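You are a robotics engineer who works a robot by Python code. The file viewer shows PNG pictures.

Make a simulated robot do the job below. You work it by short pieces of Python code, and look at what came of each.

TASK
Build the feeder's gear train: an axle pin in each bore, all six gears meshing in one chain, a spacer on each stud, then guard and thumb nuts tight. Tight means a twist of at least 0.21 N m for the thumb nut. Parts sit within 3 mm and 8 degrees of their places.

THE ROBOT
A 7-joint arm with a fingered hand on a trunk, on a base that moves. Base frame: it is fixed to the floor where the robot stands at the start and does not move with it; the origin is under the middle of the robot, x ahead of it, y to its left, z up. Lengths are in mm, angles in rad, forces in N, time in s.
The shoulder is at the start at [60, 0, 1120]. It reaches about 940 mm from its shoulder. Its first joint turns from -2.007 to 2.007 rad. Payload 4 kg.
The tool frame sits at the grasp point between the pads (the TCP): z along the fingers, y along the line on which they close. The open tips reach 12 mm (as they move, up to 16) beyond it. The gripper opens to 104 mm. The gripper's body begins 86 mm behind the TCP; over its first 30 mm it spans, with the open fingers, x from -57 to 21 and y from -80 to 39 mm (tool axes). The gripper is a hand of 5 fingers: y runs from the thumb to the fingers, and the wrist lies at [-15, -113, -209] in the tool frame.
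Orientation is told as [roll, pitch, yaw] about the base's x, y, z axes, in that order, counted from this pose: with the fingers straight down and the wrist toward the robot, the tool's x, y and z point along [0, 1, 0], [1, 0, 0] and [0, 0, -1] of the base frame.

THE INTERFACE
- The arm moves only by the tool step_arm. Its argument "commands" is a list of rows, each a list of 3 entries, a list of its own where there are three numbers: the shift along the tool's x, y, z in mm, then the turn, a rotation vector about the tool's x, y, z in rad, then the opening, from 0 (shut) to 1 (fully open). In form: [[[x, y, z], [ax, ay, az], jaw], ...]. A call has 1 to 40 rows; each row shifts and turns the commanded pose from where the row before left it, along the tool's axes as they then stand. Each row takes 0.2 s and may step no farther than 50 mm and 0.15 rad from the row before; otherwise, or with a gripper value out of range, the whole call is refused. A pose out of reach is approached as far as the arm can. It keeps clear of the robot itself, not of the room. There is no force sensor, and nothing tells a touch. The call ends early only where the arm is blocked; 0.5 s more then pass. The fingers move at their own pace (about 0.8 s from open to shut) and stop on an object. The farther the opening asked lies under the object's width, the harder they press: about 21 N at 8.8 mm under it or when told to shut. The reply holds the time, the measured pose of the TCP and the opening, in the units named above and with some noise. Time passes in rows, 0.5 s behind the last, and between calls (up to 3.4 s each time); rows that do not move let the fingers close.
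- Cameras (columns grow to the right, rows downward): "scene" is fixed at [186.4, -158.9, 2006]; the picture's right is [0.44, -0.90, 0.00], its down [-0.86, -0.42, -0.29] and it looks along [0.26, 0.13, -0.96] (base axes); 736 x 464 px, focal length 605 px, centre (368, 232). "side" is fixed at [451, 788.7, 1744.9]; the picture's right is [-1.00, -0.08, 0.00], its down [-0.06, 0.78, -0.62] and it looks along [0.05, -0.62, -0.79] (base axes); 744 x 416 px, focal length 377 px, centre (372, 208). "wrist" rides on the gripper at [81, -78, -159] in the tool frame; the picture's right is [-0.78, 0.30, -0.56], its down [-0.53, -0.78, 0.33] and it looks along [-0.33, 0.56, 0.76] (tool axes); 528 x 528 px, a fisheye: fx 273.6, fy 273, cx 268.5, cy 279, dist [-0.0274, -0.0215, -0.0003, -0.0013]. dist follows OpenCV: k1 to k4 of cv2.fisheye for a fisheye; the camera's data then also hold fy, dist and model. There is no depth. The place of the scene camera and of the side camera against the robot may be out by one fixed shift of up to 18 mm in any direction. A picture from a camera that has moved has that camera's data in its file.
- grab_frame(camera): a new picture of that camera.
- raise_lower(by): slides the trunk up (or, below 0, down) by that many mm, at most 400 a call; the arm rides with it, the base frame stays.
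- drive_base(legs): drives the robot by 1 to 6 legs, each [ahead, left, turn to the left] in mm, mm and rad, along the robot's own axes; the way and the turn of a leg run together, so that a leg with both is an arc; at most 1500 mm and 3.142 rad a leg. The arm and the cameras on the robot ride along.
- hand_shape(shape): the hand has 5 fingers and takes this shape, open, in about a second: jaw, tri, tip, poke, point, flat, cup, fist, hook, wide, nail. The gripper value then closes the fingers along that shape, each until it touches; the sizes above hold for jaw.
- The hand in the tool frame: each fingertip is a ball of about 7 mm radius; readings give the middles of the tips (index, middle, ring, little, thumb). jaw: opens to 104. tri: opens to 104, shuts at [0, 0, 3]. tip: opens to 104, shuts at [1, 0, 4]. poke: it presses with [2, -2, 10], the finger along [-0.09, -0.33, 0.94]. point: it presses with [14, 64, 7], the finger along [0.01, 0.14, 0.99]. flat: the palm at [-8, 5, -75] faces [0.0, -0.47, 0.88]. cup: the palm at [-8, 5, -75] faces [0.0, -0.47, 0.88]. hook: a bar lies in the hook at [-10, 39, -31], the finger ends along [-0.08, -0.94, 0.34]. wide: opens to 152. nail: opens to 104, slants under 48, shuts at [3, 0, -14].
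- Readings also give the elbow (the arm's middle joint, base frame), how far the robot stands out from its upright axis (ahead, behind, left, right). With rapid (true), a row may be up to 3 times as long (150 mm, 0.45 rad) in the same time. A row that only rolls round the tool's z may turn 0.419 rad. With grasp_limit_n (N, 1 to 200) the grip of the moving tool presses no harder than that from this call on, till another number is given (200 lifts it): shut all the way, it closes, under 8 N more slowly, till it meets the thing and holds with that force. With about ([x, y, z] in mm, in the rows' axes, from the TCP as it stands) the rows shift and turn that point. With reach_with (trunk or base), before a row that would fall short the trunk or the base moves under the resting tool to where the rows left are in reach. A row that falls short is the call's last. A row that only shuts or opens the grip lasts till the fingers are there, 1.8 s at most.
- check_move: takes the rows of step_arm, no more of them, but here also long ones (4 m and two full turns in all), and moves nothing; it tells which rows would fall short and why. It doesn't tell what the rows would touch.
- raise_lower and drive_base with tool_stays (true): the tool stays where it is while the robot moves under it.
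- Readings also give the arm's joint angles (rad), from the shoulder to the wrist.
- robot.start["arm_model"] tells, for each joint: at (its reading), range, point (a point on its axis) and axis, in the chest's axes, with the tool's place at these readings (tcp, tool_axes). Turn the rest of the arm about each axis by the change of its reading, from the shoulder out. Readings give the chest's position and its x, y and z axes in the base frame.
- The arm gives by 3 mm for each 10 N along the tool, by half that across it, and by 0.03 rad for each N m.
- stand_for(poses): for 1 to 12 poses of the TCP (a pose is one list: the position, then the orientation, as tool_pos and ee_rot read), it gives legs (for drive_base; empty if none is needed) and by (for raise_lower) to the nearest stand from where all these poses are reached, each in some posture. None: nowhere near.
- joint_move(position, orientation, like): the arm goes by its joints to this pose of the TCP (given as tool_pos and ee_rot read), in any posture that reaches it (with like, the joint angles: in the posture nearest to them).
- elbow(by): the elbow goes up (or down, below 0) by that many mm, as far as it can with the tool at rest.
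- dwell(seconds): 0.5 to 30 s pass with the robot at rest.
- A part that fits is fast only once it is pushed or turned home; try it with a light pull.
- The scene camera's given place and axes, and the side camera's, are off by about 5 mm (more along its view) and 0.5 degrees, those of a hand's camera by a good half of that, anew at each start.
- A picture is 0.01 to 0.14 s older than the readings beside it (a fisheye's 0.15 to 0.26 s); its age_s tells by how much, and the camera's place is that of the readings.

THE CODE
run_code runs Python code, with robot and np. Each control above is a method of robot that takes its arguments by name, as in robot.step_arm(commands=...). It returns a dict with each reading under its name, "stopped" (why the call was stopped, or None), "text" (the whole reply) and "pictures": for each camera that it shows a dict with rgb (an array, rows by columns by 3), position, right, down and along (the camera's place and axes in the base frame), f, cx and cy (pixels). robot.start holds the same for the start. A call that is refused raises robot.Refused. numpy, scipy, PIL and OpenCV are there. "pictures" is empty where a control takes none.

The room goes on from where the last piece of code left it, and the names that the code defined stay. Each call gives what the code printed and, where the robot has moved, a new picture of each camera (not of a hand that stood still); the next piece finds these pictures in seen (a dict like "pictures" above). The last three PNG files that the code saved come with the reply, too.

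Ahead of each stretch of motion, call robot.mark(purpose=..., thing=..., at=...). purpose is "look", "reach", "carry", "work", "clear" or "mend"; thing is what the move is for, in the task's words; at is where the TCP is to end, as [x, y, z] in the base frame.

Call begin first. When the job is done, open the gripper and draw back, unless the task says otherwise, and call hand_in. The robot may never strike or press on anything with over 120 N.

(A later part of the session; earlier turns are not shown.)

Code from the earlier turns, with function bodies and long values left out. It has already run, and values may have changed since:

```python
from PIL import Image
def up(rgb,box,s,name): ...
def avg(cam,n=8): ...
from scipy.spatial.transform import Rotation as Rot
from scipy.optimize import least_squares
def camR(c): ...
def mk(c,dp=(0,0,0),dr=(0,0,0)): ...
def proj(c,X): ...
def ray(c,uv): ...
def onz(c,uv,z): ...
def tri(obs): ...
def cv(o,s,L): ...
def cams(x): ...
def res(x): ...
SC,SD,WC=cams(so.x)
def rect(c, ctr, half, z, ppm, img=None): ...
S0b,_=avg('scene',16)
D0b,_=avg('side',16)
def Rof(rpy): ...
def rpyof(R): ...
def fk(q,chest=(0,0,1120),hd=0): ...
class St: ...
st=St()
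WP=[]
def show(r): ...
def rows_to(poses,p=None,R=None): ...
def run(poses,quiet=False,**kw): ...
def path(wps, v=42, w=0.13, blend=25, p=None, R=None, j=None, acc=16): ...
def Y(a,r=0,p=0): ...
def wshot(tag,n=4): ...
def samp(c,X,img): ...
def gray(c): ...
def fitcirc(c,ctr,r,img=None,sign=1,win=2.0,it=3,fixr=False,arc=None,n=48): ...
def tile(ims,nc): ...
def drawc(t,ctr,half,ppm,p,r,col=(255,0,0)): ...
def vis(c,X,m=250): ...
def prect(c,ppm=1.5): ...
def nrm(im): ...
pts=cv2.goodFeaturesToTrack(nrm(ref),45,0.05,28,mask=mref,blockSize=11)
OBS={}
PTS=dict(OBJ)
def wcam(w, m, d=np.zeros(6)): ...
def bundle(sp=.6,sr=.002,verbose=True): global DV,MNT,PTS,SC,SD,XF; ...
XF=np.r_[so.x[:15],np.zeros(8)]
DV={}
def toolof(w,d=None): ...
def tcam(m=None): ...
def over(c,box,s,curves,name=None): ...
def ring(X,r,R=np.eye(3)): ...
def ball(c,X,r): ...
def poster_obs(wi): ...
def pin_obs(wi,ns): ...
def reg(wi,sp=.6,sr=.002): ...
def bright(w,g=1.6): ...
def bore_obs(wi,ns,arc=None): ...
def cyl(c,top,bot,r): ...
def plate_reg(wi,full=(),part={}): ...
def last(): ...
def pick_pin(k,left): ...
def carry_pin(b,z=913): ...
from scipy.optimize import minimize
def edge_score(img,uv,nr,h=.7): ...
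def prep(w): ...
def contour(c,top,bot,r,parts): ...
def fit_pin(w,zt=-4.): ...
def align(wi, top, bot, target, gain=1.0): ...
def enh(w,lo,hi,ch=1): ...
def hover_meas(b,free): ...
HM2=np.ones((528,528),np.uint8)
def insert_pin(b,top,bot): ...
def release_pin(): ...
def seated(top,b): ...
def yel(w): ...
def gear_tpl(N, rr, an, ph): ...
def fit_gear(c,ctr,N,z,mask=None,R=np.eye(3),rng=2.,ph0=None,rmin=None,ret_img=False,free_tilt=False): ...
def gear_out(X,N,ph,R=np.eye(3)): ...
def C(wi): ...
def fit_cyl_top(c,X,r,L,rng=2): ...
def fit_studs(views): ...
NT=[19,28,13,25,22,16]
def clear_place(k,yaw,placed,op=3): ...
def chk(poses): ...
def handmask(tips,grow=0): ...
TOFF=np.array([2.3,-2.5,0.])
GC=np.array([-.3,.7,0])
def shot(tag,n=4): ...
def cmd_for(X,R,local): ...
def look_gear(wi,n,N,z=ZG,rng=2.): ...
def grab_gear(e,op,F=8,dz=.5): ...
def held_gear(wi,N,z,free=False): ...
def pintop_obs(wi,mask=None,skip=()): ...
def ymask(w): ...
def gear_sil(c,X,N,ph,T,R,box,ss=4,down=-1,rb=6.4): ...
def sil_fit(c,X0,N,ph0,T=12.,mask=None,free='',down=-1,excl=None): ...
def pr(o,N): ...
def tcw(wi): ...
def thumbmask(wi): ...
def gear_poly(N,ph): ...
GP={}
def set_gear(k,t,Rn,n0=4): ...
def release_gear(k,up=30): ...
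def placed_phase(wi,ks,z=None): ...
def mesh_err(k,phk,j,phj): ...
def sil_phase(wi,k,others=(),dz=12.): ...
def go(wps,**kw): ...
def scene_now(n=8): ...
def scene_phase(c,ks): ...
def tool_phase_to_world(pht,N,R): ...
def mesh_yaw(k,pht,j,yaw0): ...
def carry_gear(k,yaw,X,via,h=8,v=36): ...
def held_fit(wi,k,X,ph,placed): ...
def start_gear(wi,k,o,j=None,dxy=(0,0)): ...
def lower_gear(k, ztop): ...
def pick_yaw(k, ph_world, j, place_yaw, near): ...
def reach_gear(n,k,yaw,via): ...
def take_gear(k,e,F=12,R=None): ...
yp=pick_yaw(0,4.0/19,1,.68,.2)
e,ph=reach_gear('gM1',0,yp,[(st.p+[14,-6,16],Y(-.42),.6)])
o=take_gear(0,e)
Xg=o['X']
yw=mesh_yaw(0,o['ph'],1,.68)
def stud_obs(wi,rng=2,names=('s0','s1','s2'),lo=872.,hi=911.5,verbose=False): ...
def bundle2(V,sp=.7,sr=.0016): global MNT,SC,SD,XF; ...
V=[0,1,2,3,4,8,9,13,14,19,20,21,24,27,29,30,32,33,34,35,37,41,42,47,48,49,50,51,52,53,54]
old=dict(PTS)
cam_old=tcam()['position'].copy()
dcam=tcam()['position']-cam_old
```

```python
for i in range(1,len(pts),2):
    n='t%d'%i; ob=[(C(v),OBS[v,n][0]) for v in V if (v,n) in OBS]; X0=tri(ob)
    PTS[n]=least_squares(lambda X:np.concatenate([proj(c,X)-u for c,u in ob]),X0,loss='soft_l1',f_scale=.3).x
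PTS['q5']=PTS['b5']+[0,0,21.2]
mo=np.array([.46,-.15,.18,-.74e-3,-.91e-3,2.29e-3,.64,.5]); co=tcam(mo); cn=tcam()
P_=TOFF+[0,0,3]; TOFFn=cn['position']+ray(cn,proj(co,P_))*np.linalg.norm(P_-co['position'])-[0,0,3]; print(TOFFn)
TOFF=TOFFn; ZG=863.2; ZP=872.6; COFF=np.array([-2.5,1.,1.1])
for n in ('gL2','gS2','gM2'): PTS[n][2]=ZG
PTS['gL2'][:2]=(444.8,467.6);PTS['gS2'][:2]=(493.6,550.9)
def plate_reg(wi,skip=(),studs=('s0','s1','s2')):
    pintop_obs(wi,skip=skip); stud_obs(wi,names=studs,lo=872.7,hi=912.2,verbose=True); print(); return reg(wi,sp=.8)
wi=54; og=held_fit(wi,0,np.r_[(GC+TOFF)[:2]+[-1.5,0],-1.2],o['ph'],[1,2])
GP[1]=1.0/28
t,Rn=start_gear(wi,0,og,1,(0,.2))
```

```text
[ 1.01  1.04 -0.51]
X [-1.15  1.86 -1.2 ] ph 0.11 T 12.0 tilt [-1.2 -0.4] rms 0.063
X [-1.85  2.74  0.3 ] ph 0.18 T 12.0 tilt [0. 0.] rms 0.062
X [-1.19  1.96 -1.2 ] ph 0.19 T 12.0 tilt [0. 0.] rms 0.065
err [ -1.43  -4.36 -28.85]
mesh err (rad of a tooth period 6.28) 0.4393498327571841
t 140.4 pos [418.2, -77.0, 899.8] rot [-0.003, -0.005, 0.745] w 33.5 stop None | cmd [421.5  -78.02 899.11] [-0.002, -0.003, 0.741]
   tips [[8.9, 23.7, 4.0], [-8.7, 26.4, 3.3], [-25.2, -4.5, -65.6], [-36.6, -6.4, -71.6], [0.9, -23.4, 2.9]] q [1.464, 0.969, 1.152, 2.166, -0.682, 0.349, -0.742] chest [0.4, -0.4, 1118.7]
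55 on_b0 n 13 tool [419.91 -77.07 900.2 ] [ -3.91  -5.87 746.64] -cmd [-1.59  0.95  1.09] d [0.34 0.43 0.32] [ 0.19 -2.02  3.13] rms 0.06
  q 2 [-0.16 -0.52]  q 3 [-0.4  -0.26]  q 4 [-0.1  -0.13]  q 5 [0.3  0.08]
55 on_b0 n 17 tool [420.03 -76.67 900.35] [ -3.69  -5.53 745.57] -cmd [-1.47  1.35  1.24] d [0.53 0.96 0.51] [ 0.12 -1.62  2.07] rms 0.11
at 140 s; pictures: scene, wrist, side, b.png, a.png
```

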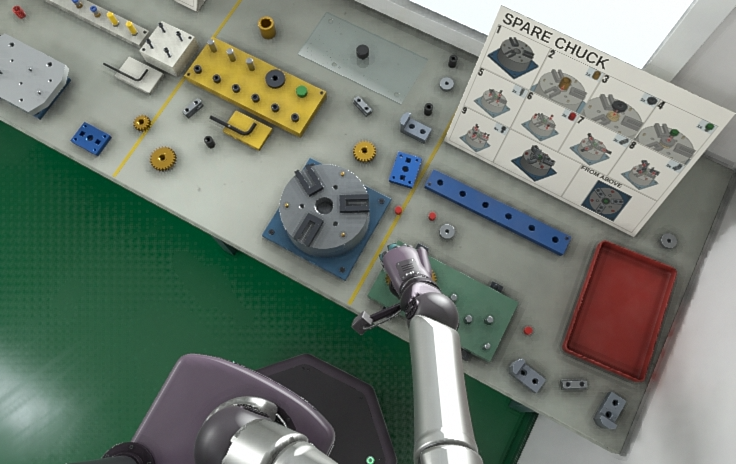

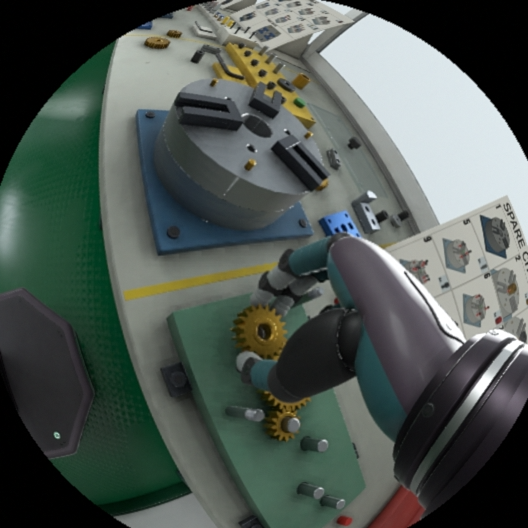

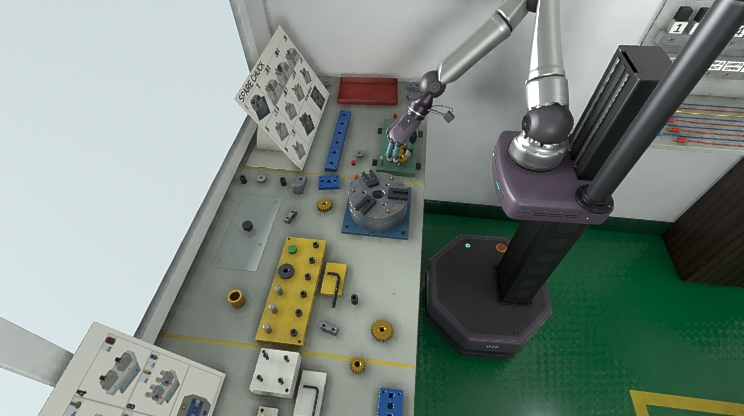

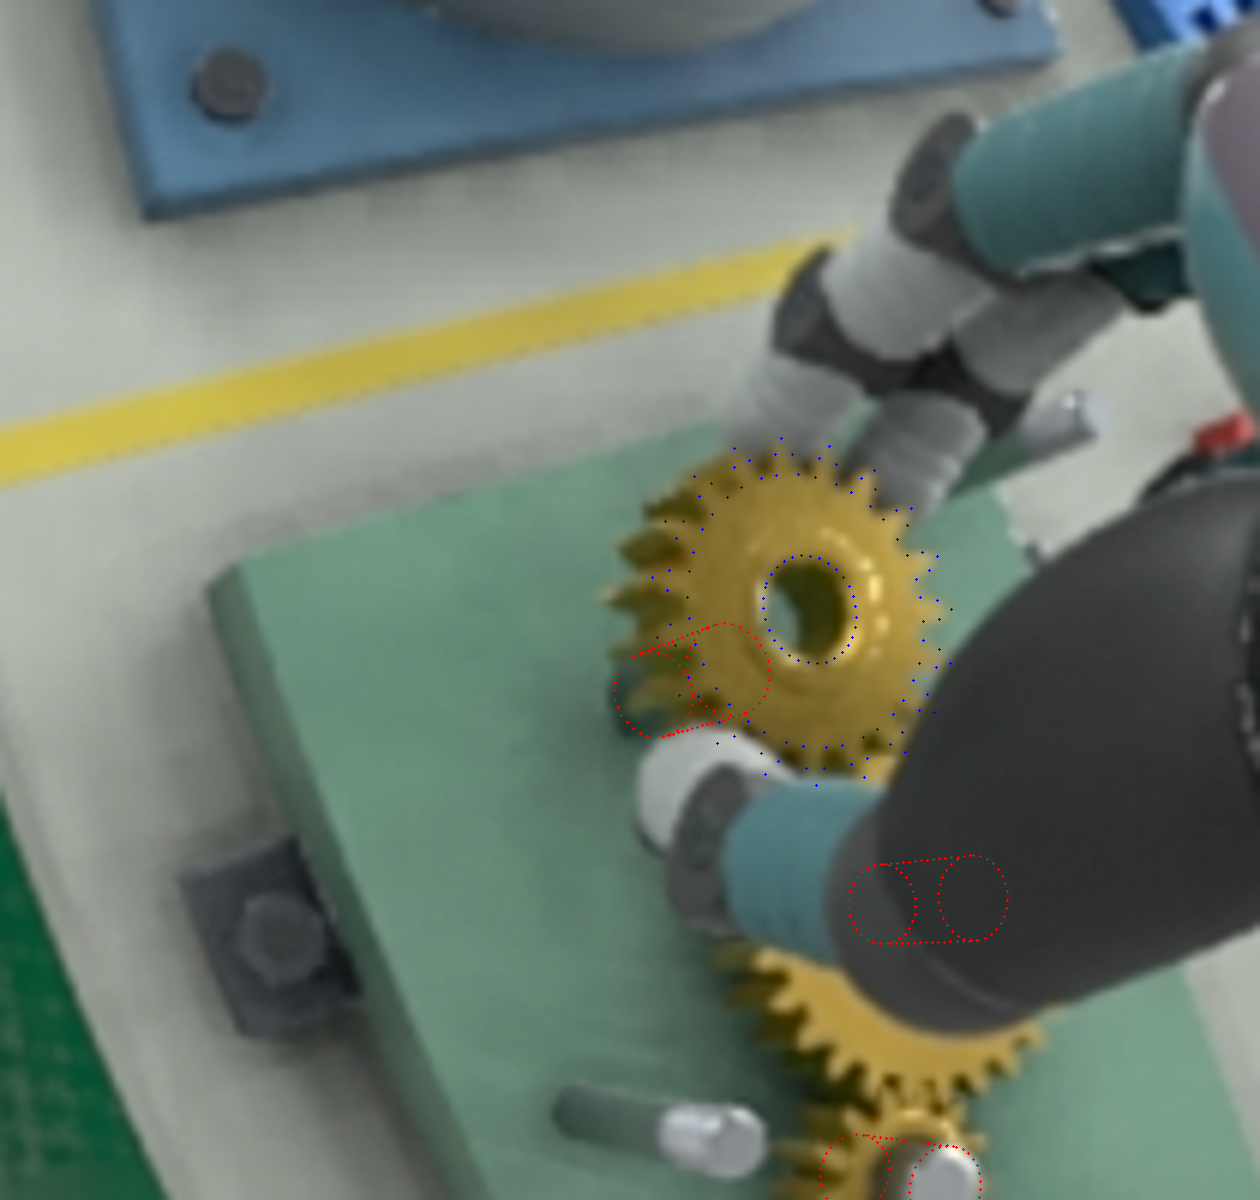

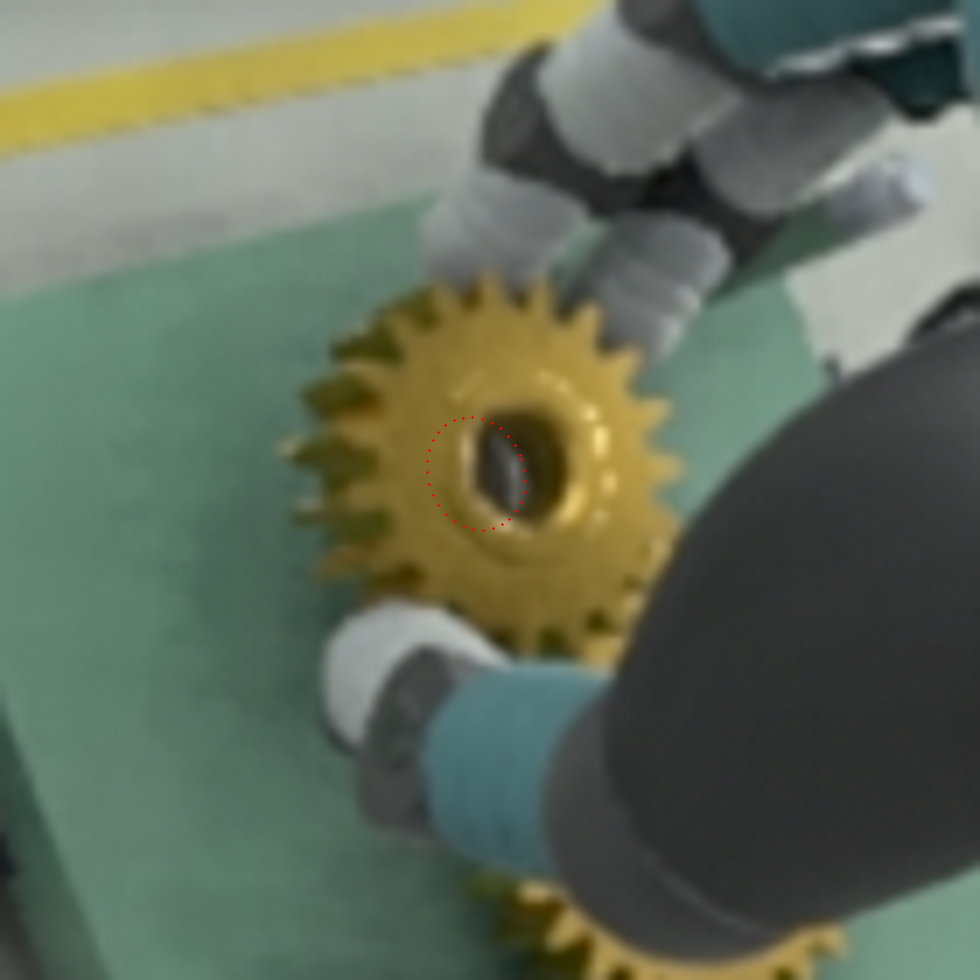

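```python
GC=np.array([-1.2,.5,0])
if lower_gear(0,-1.2):
    wi=release_gear(0,38); GP[0]=sil_phase(wi,0,others=(1,)); GP[2]=sil_phase(wi,2,others=(1,))
    c=C(wi); over(bright(c,1.2),(180,290,340,450),6,[(proj(c,gear_out(PTS['b%d'%k]+[0,0,12],NT[k],GP[k])),(255,0,0)) for k in (0,2)],'c.png')
    e,ph=reach_gear('gL2',3,.2,[(st.p+[3,8,26],Y(.68),.5),((432,-15,980),Y(.55),None),((445,240,980),Y(.3),None),((448,430,945),None,None)])
    sp_=scene_phase(scene_now(),[0,1,2]); print(mesh_err(0,sp_[0],1,sp_[1]),mesh_err(1,sp_[1],2,sp_[2]))
```

```text
t 141.4 pos [418.4, -75.8, 890.8] rot [-0.003, -0.005, 0.745] w 33.5 stop None | cmd [421.5  -78.02 889.14] [-0.002, -0.003, 0.741]
   tips [[8.9, 23.7, 4.0], [-8.7, 26.4, 3.3], [-25.2, -4.5, -65.6], [-36.6, -6.4, -71.6], [0.9, -23.4, 2.9]] q [1.445, 0.979, 1.117, 2.166, -0.698, 0.323, -0.742] chest [0.4, -0.4, 1118.7]
56 mesh_b0 n 15 tool [419.45 -76.48 890.51] [ -1.84  -2.49 744.31] -cmd [-2.05  1.54  1.37] d [ 0.21  0.11 -0.13] [-0.09  0.75  0.99] rms 0.06
held up by 0.12841613842931565
t 142.5 pos [419.0, -76.7, 883.4] rot [-0.004, -0.006, 0.745] w 33.6 stop None | cmd [421.5  -78.02 881.84] [-0.002, -0.003, 0.741]
   tips [[8.9, 23.7, 4.0], [-9.1, 25.2, 4.2], [-25.2, -4.5, -65.6], [-36.6, -6.4, -71.6], [0.9, -23.4, 2.9]] q [1.431, 0.99, 1.096, 2.164, -0.707, 0.305, -0.744] chest [0.3, -0.4, 1118.8]
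57 after_g0 n 12 tool [419.31 -76.23 920.44] [ -1.81  -1.32 745.17] -cmd [-2.19  1.79  0.59] d [ 0.01  0.28 -0.51] [0.43 3.18 1.81] rms 0.06
  q 0 [ 0.63 -0.97]  q 2 [ 0.8  -0.77]  q 3 [ 0.73 -1.09]  q 4 [ 0.85 -1.51]  q 5 [ 1.32 -1.72]
57 after_g0 n 17 tool [418.86 -75.45 920.17] [ -1.37  -3.11 744.05] -cmd [-2.64  2.57  0.33] d [-0.6   0.95 -0.89] [1.97 2.16 0.7 ] rms 0.11
gear 0 sil [ 0.31 -0.23 -0.09] 12.3 anti 85.8
gear 2 sil [ 0.27 -0.03  4.78] 6.4 anti 35.6
t 150.0 pos [442.7, 468.7, 890.3] rot [-0.003, 0.0, 0.203] w 66.1 stop None | cmd [445.76 466.48 889.59] [0.0, 0.0, 0.2]
   tips [[8.9, 40.8, 4.2], [-9.1, 40.5, 3.9], [-25.0, -7.7, -56.2], [-37.7, -8.4, -62.4], [0.0, -42.0, 3.1]] q [-1.093, 0.853, -0.129, 1.52, -0.902, 0.469, 1.583] chest [1.6, 3.4, 1120.4]
58 hov_g25 unregistered; tool [442.71 466.26 889.8 ] [ -0.92  -1.56 204.79] -cmd [-3.04 -0.22  0.21]
gL2 [445.41 464.02 862.4 ] phase 1.69 score 0.885
X [445.33 464.01 862.4 ] ph 1.73 T 12.0 tilt [0. 0.] rms 0.091
[  1.15  -2.36 -27.91]
scene gear 0 [ 3.5   6.11 -0.5  -0.5 ]
scene gear 1 [ 3.87  1.05 -0.5   0.  ]
scene gear 2 [3.78 4.82 0.   0.  ]
-0.04504089497210728 -0.7909107720907222
at 150 s; pictures: scene, wrist, side, c.png, a.png
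```

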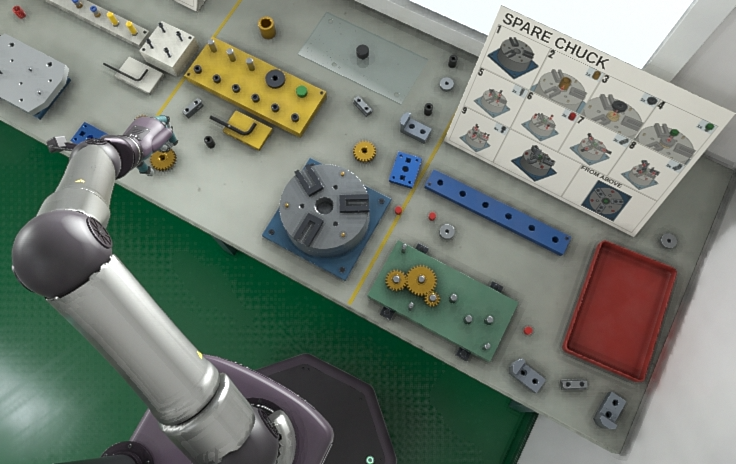

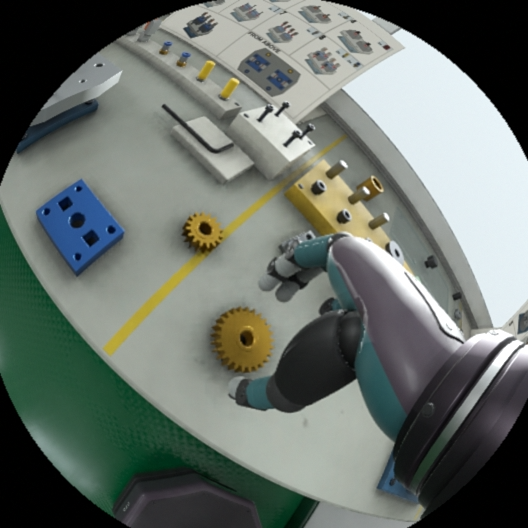

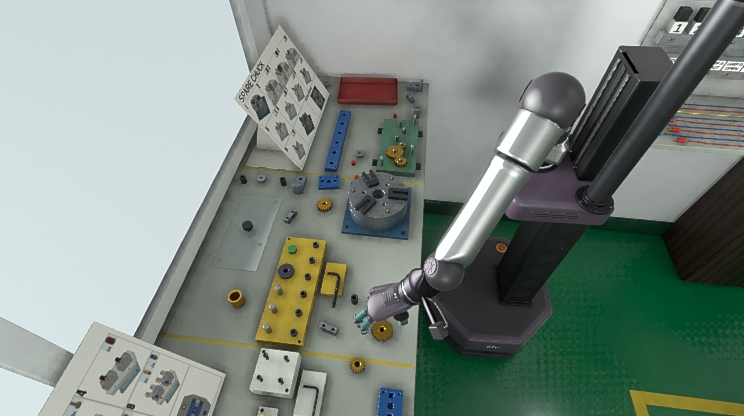

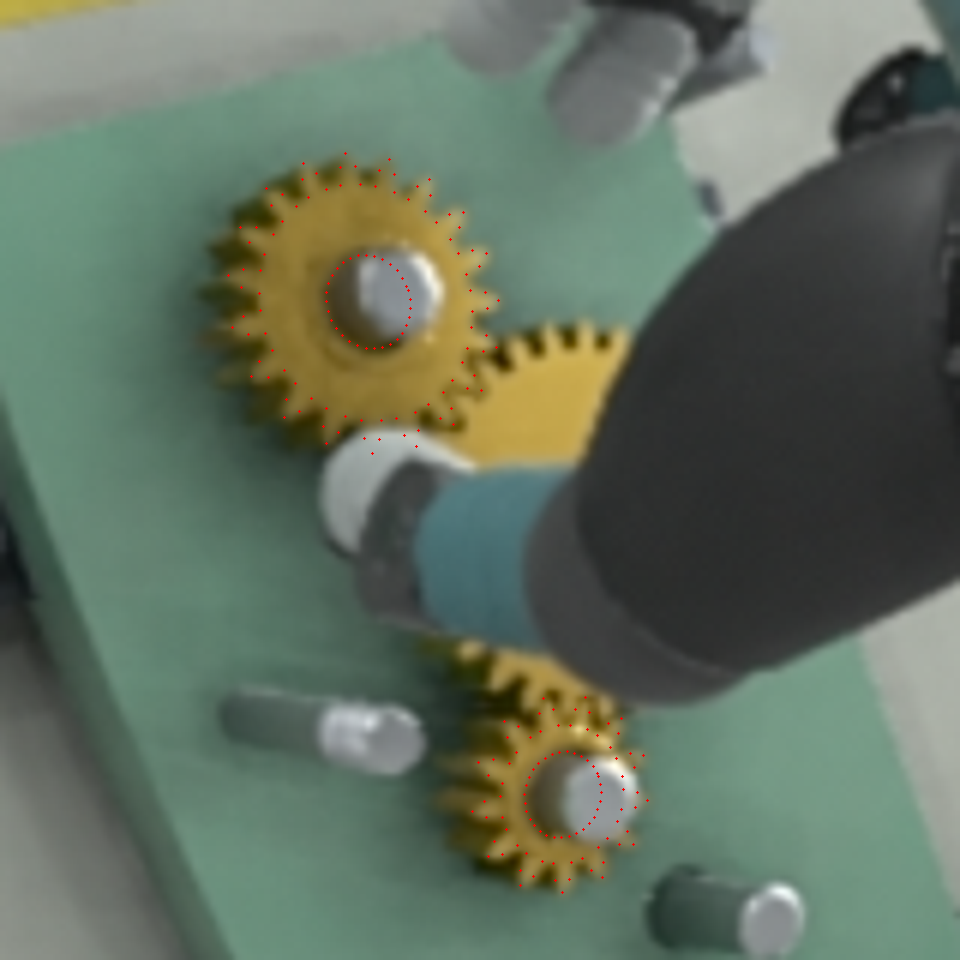

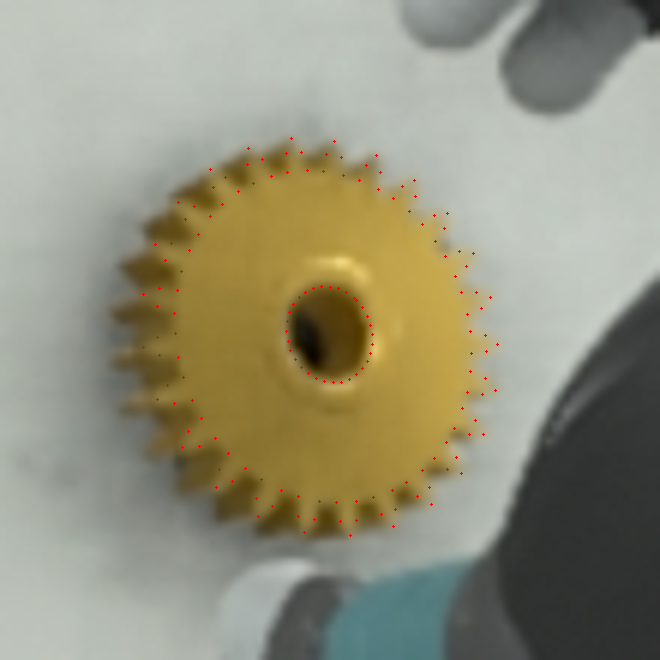

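```python
look_gear.__defaults__=(ZG,2.)
GP[2]=4.8/13
e=e+[-.3,.4,0]
o=take_gear(3,e); Xg=o['X']+[.3,-.3,-.6]; yw=mesh_yaw(3,o['ph'],2,.15); print(yw)
if st.last['gripper_width']>43 and o['rms']<.08:
    r=run(path([(st.p+[0,-8,55],None,0),((446,400,968),None,0)],v=22,acc=6,blend=15))
    if r['gripper_width']>43:
        wi=carry_gear(3,yw,Xg,[((446,230,980),None,0),((442,-20,980),Y(yw),0),((440,-160,955),Y(yw),0)],v=32)
        plate_reg(wi,skip=(3,)); og=held_fit(wi,3,Xg,o['ph'],[0,1,2])
```

```text
t 152.5 pos [442.9, 465.9, 861.7] rot [-0.001, 0.0, 0.207] w 46.4 stop None | cmd [446.61 464.52 859.6 ] [0.0, 0.0, 0.2]
   tips [[8.5, 29.8, 3.7], [-8.0, 30.0, 4.1], [-24.9, -7.2, -63.5], [-35.1, -7.5, -69.0], [0.0, -30.3, 2.4]] q [-1.1, 0.911, -0.145, 1.515, -0.956, 0.429, 1.66] chest [0.0, 2.7, 1119.5]
59 grip_g25 unregistered; tool [442.11 464.86 862.32] [ -0.36   1.42 205.96] -cmd [-4.5   0.34  2.72]
X [-2.06  1.58 -0.6 ] ph 2.84 T 12.0 tilt [0. 0.] rms 0.089
t 153.9 pos [443.2, 464.4, 882.8] rot [-0.001, -0.002, 0.204] w 46.1 stop None | cmd [446.61 464.52 883.6 ] [0.0, 0.0, 0.2]
   tips [[8.5, 29.8, 3.7], [-8.0, 30.0, 4.1], [-24.5, -4.6, -64.1], [-37.6, -5.1, -71.2], [0.4, -29.6, 3.6]] q [-1.082, 0.86, -0.12, 1.525, -0.932, 0.463, 1.609] chest [0.4, 3.0, 1119.5]
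60 lift_g25 unregistered; tool [444.63 463.79 883.53] [ -1.48  -2.75 203.48] -cmd [-1.98 -0.73 -0.07]
X [-1.76  0.97 -0.6 ] ph 3.11 T 12.0 tilt [-1.1  2.9] rms 0.04
X [-1.53  1.15 -0.77] ph 3.44 T 12.0 tilt [0. 0.] rms 0.048
X [-1.59  1.25 -0.6 ] ph 3.42 T 12.0 tilt [0. 0.] rms 0.048
0.23636393653107846
t 156.2 pos [442.1, 402.5, 967.4] rot [-0.001, -0.004, 0.204] w 45.9 stop None | cmd [446. 400. 968.] [0.0, 0.0, 0.2]
   tips [[8.5, 29.8, 3.7], [-8.0, 30.0, 4.1], [-24.5, -4.6, -64.1], [-37.6, -5.1, -71.2], [0.4, -29.6, 3.6]] q [-0.986, 0.585, -0.082, 1.719, -0.876, 0.487, 1.442] chest [0.3, 2.7, 1119.5]
t 162.4 pos [433.8, -184.8, 912.8] rot [0.004, 0.001, 0.236] w 45.5 stop None | cmd [ 438.14 -186.04  912.29] [0.0, 0.0, 0.236]
   tips [[9.2, 29.4, 4.0], [-9.3, 31.1, 4.7], [-24.8, -3.9, -65.6], [-37.6, -5.1, -71.2], [-0.1, -29.8, 3.0]] q [1.553, 0.848, 1.051, 2.096, -0.757, 0.22, -0.347] chest [1.5, -1.3, 1119.5]
61 hov_b3 n 45 tool [ 434.76 -185.23  913.02] [  2.15   0.53 234.84] -cmd [-3.38  0.81  0.74] d [ 0.91 -0.32 -0.26] [0.04 0.77 0.47] rms 0.04
  q 0 [ 0.1  -0.42]  q 1 [-0.32  0.47]  q 2 [-0.04  0.25]  q 5 [2.5  1.97]
61 hov_b3 n 49 tool [ 434.45 -185.35  913.6 ] [  2.77   1.83 235.27] -cmd [-3.69  0.69  1.31] d [ 0.8  -0.52  0.47] [0.33 2.17 0.9 ] rms 0.34
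  q 0 [ 0.   -0.35]  q 1 [-0.34  0.4 ]  q 2 [-0.13  0.04]
   s0 [0.65 0.56]   s1 [0.17 0.13]   s2 [ 0.01 -1.45]
61 hov_b3 n 52 tool [ 434.56 -185.37  913.21] [  2.48   0.86 235.32] -cmd [-3.58  0.66  0.92] d [ 0.75 -0.54 -0.02] [0.28 1.16 0.95] rms 0.36
X [-1.84  0.55 -1.2 ] ph 3.9 T 12.0 tilt [0.9 1.5] rms 0.043
X [-2.25  1.17  0.16] ph 3.89 T 12.0 tilt [0. 0.] rms 0.042
X [-1.72  0.45 -1.2 ] ph 3.95 T 12.0 tilt [0. 0.] rms 0.048
err [  1.48   0.85 -29.82]
at 162 s; pictures: scene, wrist, side, b.png, a.png
```

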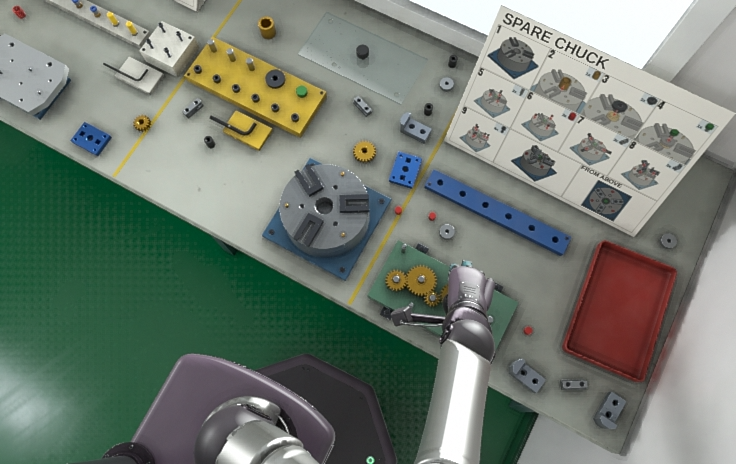

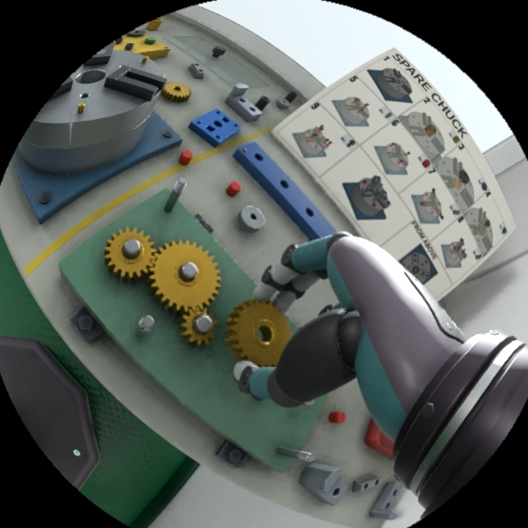

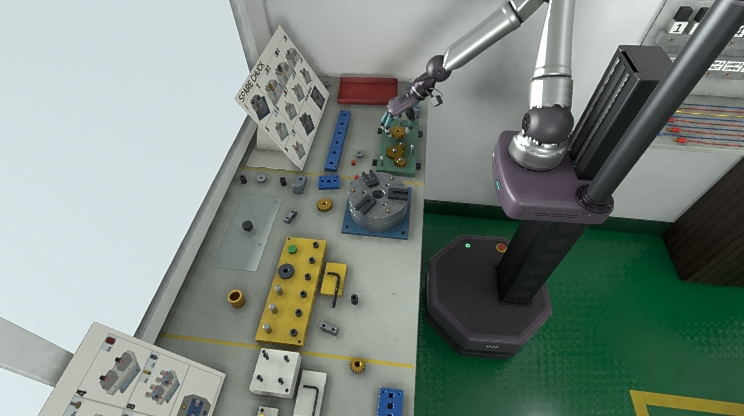

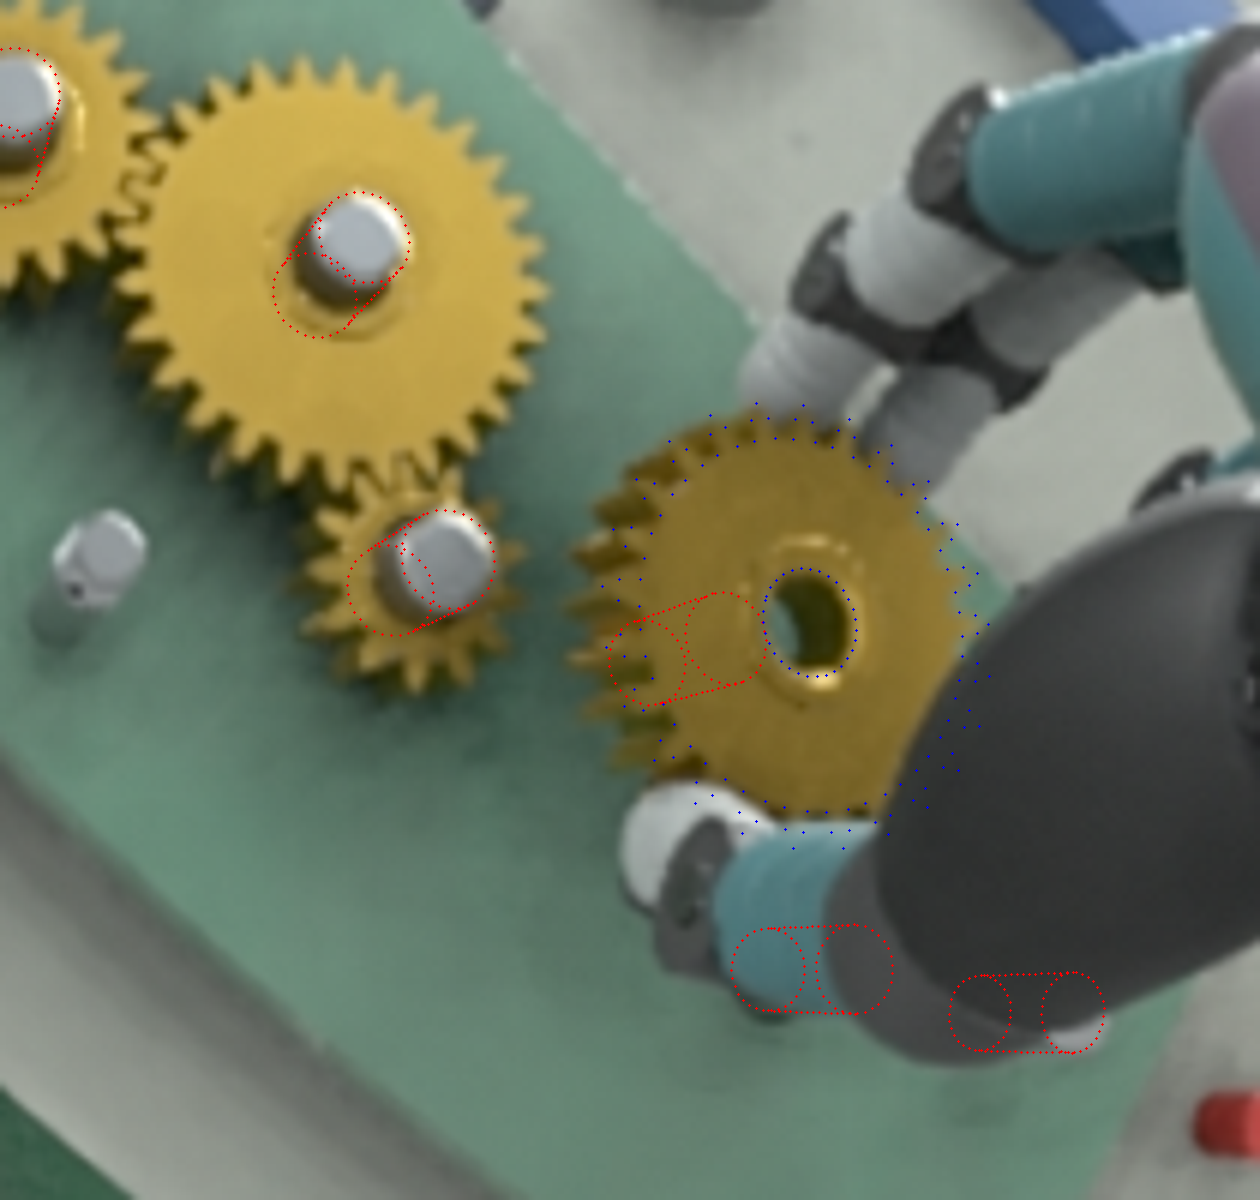

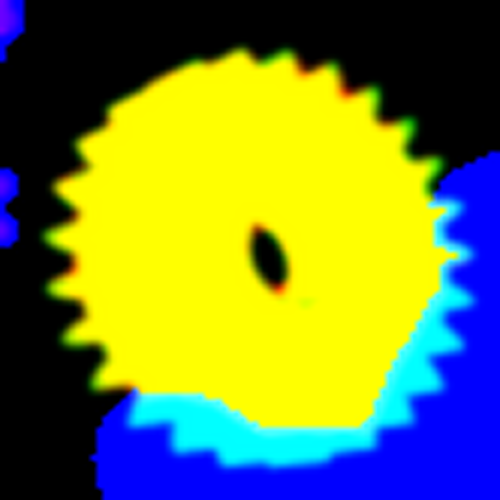

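```python
del OBS[wi,'q5']; reg(wi)
print(sil_phase(wi,2,others=(1,))*13)
og=sil_fit(tcw(wi),og['X'],25,og['ph'],mask=thumbmask(wi),down=1,free='t'); pr(og,25)
og['R']=Rot.from_rotvec(np.r_[og['tilt']*.6,0]).as_matrix()
t,Rn=start_gear(wi,3,og,2,(.2,-.1))
```

```text
61 hov_b3 n 51 tool [ 434.71 -185.33  912.96] [  2.25   0.28 235.15] -cmd [-3.43  0.71  0.67] d [ 0.81 -0.47 -0.34] [0.19 0.54 0.77] rms 0.15
gear 2 sil [0.23 0.12 4.72] 12.5 anti 88.7
4.722199079118218
X [-1.83  0.53 -1.2 ] ph 3.9 T 12.0 tilt [0.9 1.5] rms 0.063
mesh err (rad of a tooth period 6.28) 0.5097331054962346
t 163.6 pos [436.6, -183.9, 899.3] rot [-0.015, -0.005, 0.254] w 45.5 stop None | cmd [ 439.39 -185.11  898.68] [-0.018, -0.009, 0.257]
   tips [[9.2, 29.4, 4.0], [-9.3, 31.1, 4.7], [-24.8, -3.9, -65.6], [-37.6, -5.1, -71.2], [-0.1, -29.8, 3.0]] q [1.508, 0.853, 0.991, 2.1, -0.785, 0.169, -0.349] chest [1.5, -1.4, 1119.5]
62 on_b3 n 45 tool [ 436.72 -183.64  901.11] [-15.15  -2.76 255.51] -cmd [-2.67  1.46  2.42] d [ 0.25  0.13 -0.16] [-0.55  0.6   1.19] rms 0.03
  q 0 [-0.04 -0.86]  q 1 [-0.24 -0.08]  q 2 [-0.04 -0.28]  q 5 [ 0.75 -1.59]
62 on_b3 n 49 tool [ 436.74 -183.25  901.03] [-15.17  -3.   254.54] -cmd [-2.65  1.85  2.34] d [ 0.3   0.6  -0.26] [-0.51  0.36  0.22] rms 0.15
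at 164 s; pictures: scene, wrist, side, a.png
```

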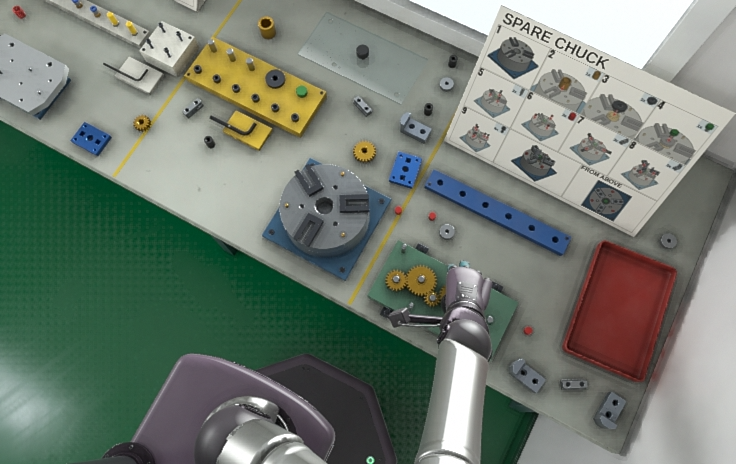

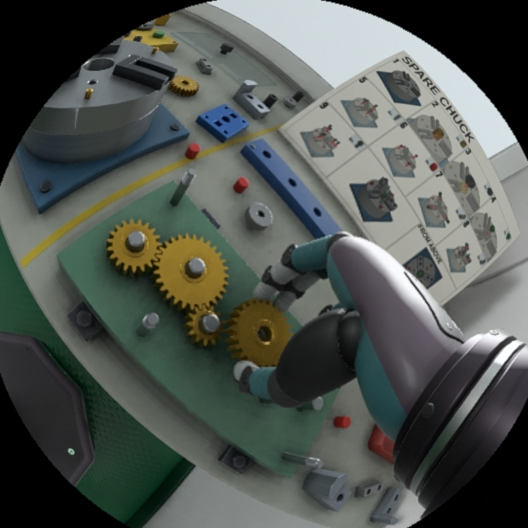

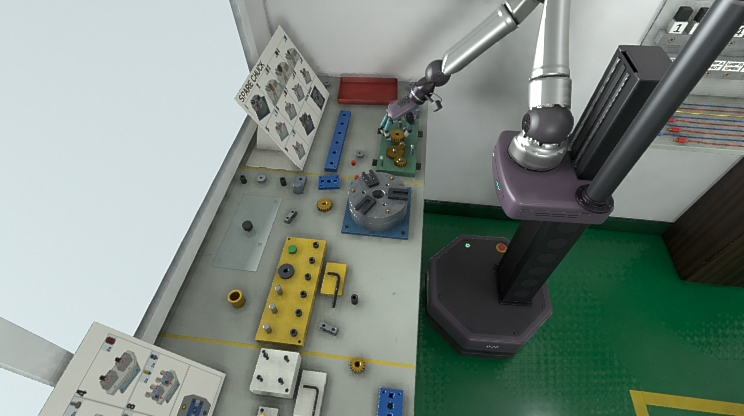

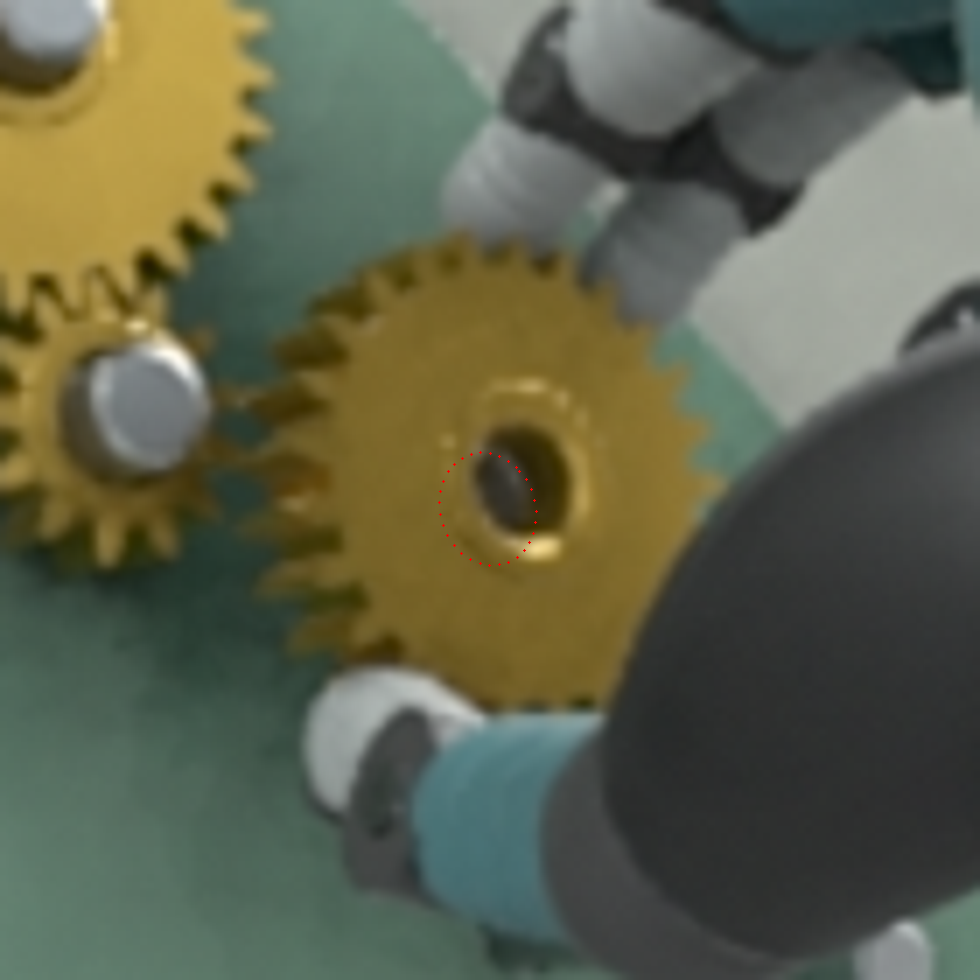

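```python
if lower_gear(3,-1.2):
    wi=release_gear(3,38); GP[3]=sil_phase(wi,3,others=(2,))
    c=C(wi); over(bright(c,1.2),(160,270,320,420),6,[(proj(c,gear_out(PTS['b%d'%k]+[0,0,12],NT[k],GP[k])),(255,0,0)) for k in (3,)],'c.png')
    X,ph,s=fit_gear(dict(SC,f32=S0b['f32']),PTS['gM2'],22,ZG); print(X,ph*22,s)
    yp=pick_yaw(4,ph,3,-.3,-.45); print(yp)
    e,ph=reach_gear('gM2',4,yp,[(st.p+[12,10,22],Y(.2),.56),((590,-30,975),Y(-.3),None),((643,90,960),None,None)])
    sp_=scene_phase(scene_now(),[0,1,2,3])
```

```text
t 164.6 pos [435.5, -183.3, 889.5] rot [-0.015, -0.005, 0.254] w 44.6 stop None | cmd [ 439.39 -185.11  888.39] [-0.018, -0.009, 0.257]
   tips [[8.9, 29.5, 4.6], [-9.2, 28.5, 3.2], [-24.8, -3.9, -65.6], [-37.6, -5.1, -71.2], [1.2, -31.5, 2.9]] q [1.477, 0.862, 0.949, 2.098, -0.794, 0.138, -0.346] chest [1.6, -1.5, 1119.5]
63 mesh_b3 n 45 tool [ 437.28 -183.7   890.14] [-15.88  -4.5  254.24] -cmd [-2.11  1.4   1.75] d [0.3  0.13 0.38] [ 0.84 -1.06 -0.06] rms 0.04
held up by -0.2506659816408501
t 165.4 pos [437.1, -183.1, 884.1] rot [-0.017, -0.007, 0.254] w 44.3 stop None | cmd [ 439.39 -185.11  881.09] [-0.018, -0.009, 0.257]
   tips [[8.9, 29.5, 4.6], [-9.2, 28.5, 3.2], [-24.8, -3.9, -65.6], [-37.6, -5.1, -71.2], [1.2, -31.5, 2.9]] q [1.461, 0.871, 0.927, 2.096, -0.801, 0.12, -0.346] chest [1.4, -1.5, 1119.6]
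64 after_g3 n 45 tool [ 436.38 -183.68  919.34] [-15.68  -1.27 255.36] -cmd [-3.01  1.42  0.25] d [-0.27  0.24 -0.75] [-1.81  2.68  1.79] rms 0.04
  q 0 [ 0.22 -0.65]  q 1 [-0.09 -0.  ]  q 2 [ 0.19 -0.16]  q 3 [0.73 1.02]
64 after_g3 n 49 tool [ 435.98 -183.62  920.02] [-15.02   0.23 255.4 ] -cmd [-3.41  1.49  0.93] d [-0.42  0.26  0.1 ] [-1.55  4.3   1.84] rms 0.16
gear 3 sil [ 1.15 -0.48  3.76] 45.5 anti 129.9
[640.97 100.79 863.2 ] 1.080658963527215 0.8582695190176575
-0.5844107128475409
t 171.6 pos [639.8, 102.9, 889.0] rot [-0.003, 0.0, -0.582] w 62.1 stop None | cmd [642.66 100.53 889.59] [0.0, 0.0, -0.584]
   tips [[7.4, 37.4, 4.0], [-9.1, 38.3, 4.3], [-25.6, -6.4, -56.0], [-35.8, -8.4, -61.8], [-0.1, -39.1, 3.0]] q [-0.365, 0.836, -0.079, 1.555, -0.972, 0.536, 1.709] chest [1.2, 1.5, 1119.6]
65 hov_g22 n 24 tool [639.68 103.65 889.46] [  -1.81    1.82 -582.26] -cmd [-2.98  3.12 -0.13] d [ 0.18  0.48 -0.75] [ 1.05 -0.18  1.1 ] rms 0.07
gM2 [641.41 101.29 863.2 ] phase 1.17 score 0.892
X [641.4  100.66 863.2 ] ph 1.21 T 12.0 tilt [0. 0.] rms 0.093
[  0.55  -1.35 -26.77]
scene gear 0 [ 3.48  6.12 -0.5  -0.5 ]
scene gear 1 [ 3.94  1.05 -0.5   0.  ]
scene gear 2 [4.26 4.85 0.   0.  ]
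scene gear 3 [4.05 3.76 0.75 0.25]
at 172 s; pictures: scene, wrist, side, c.png, a.png
```

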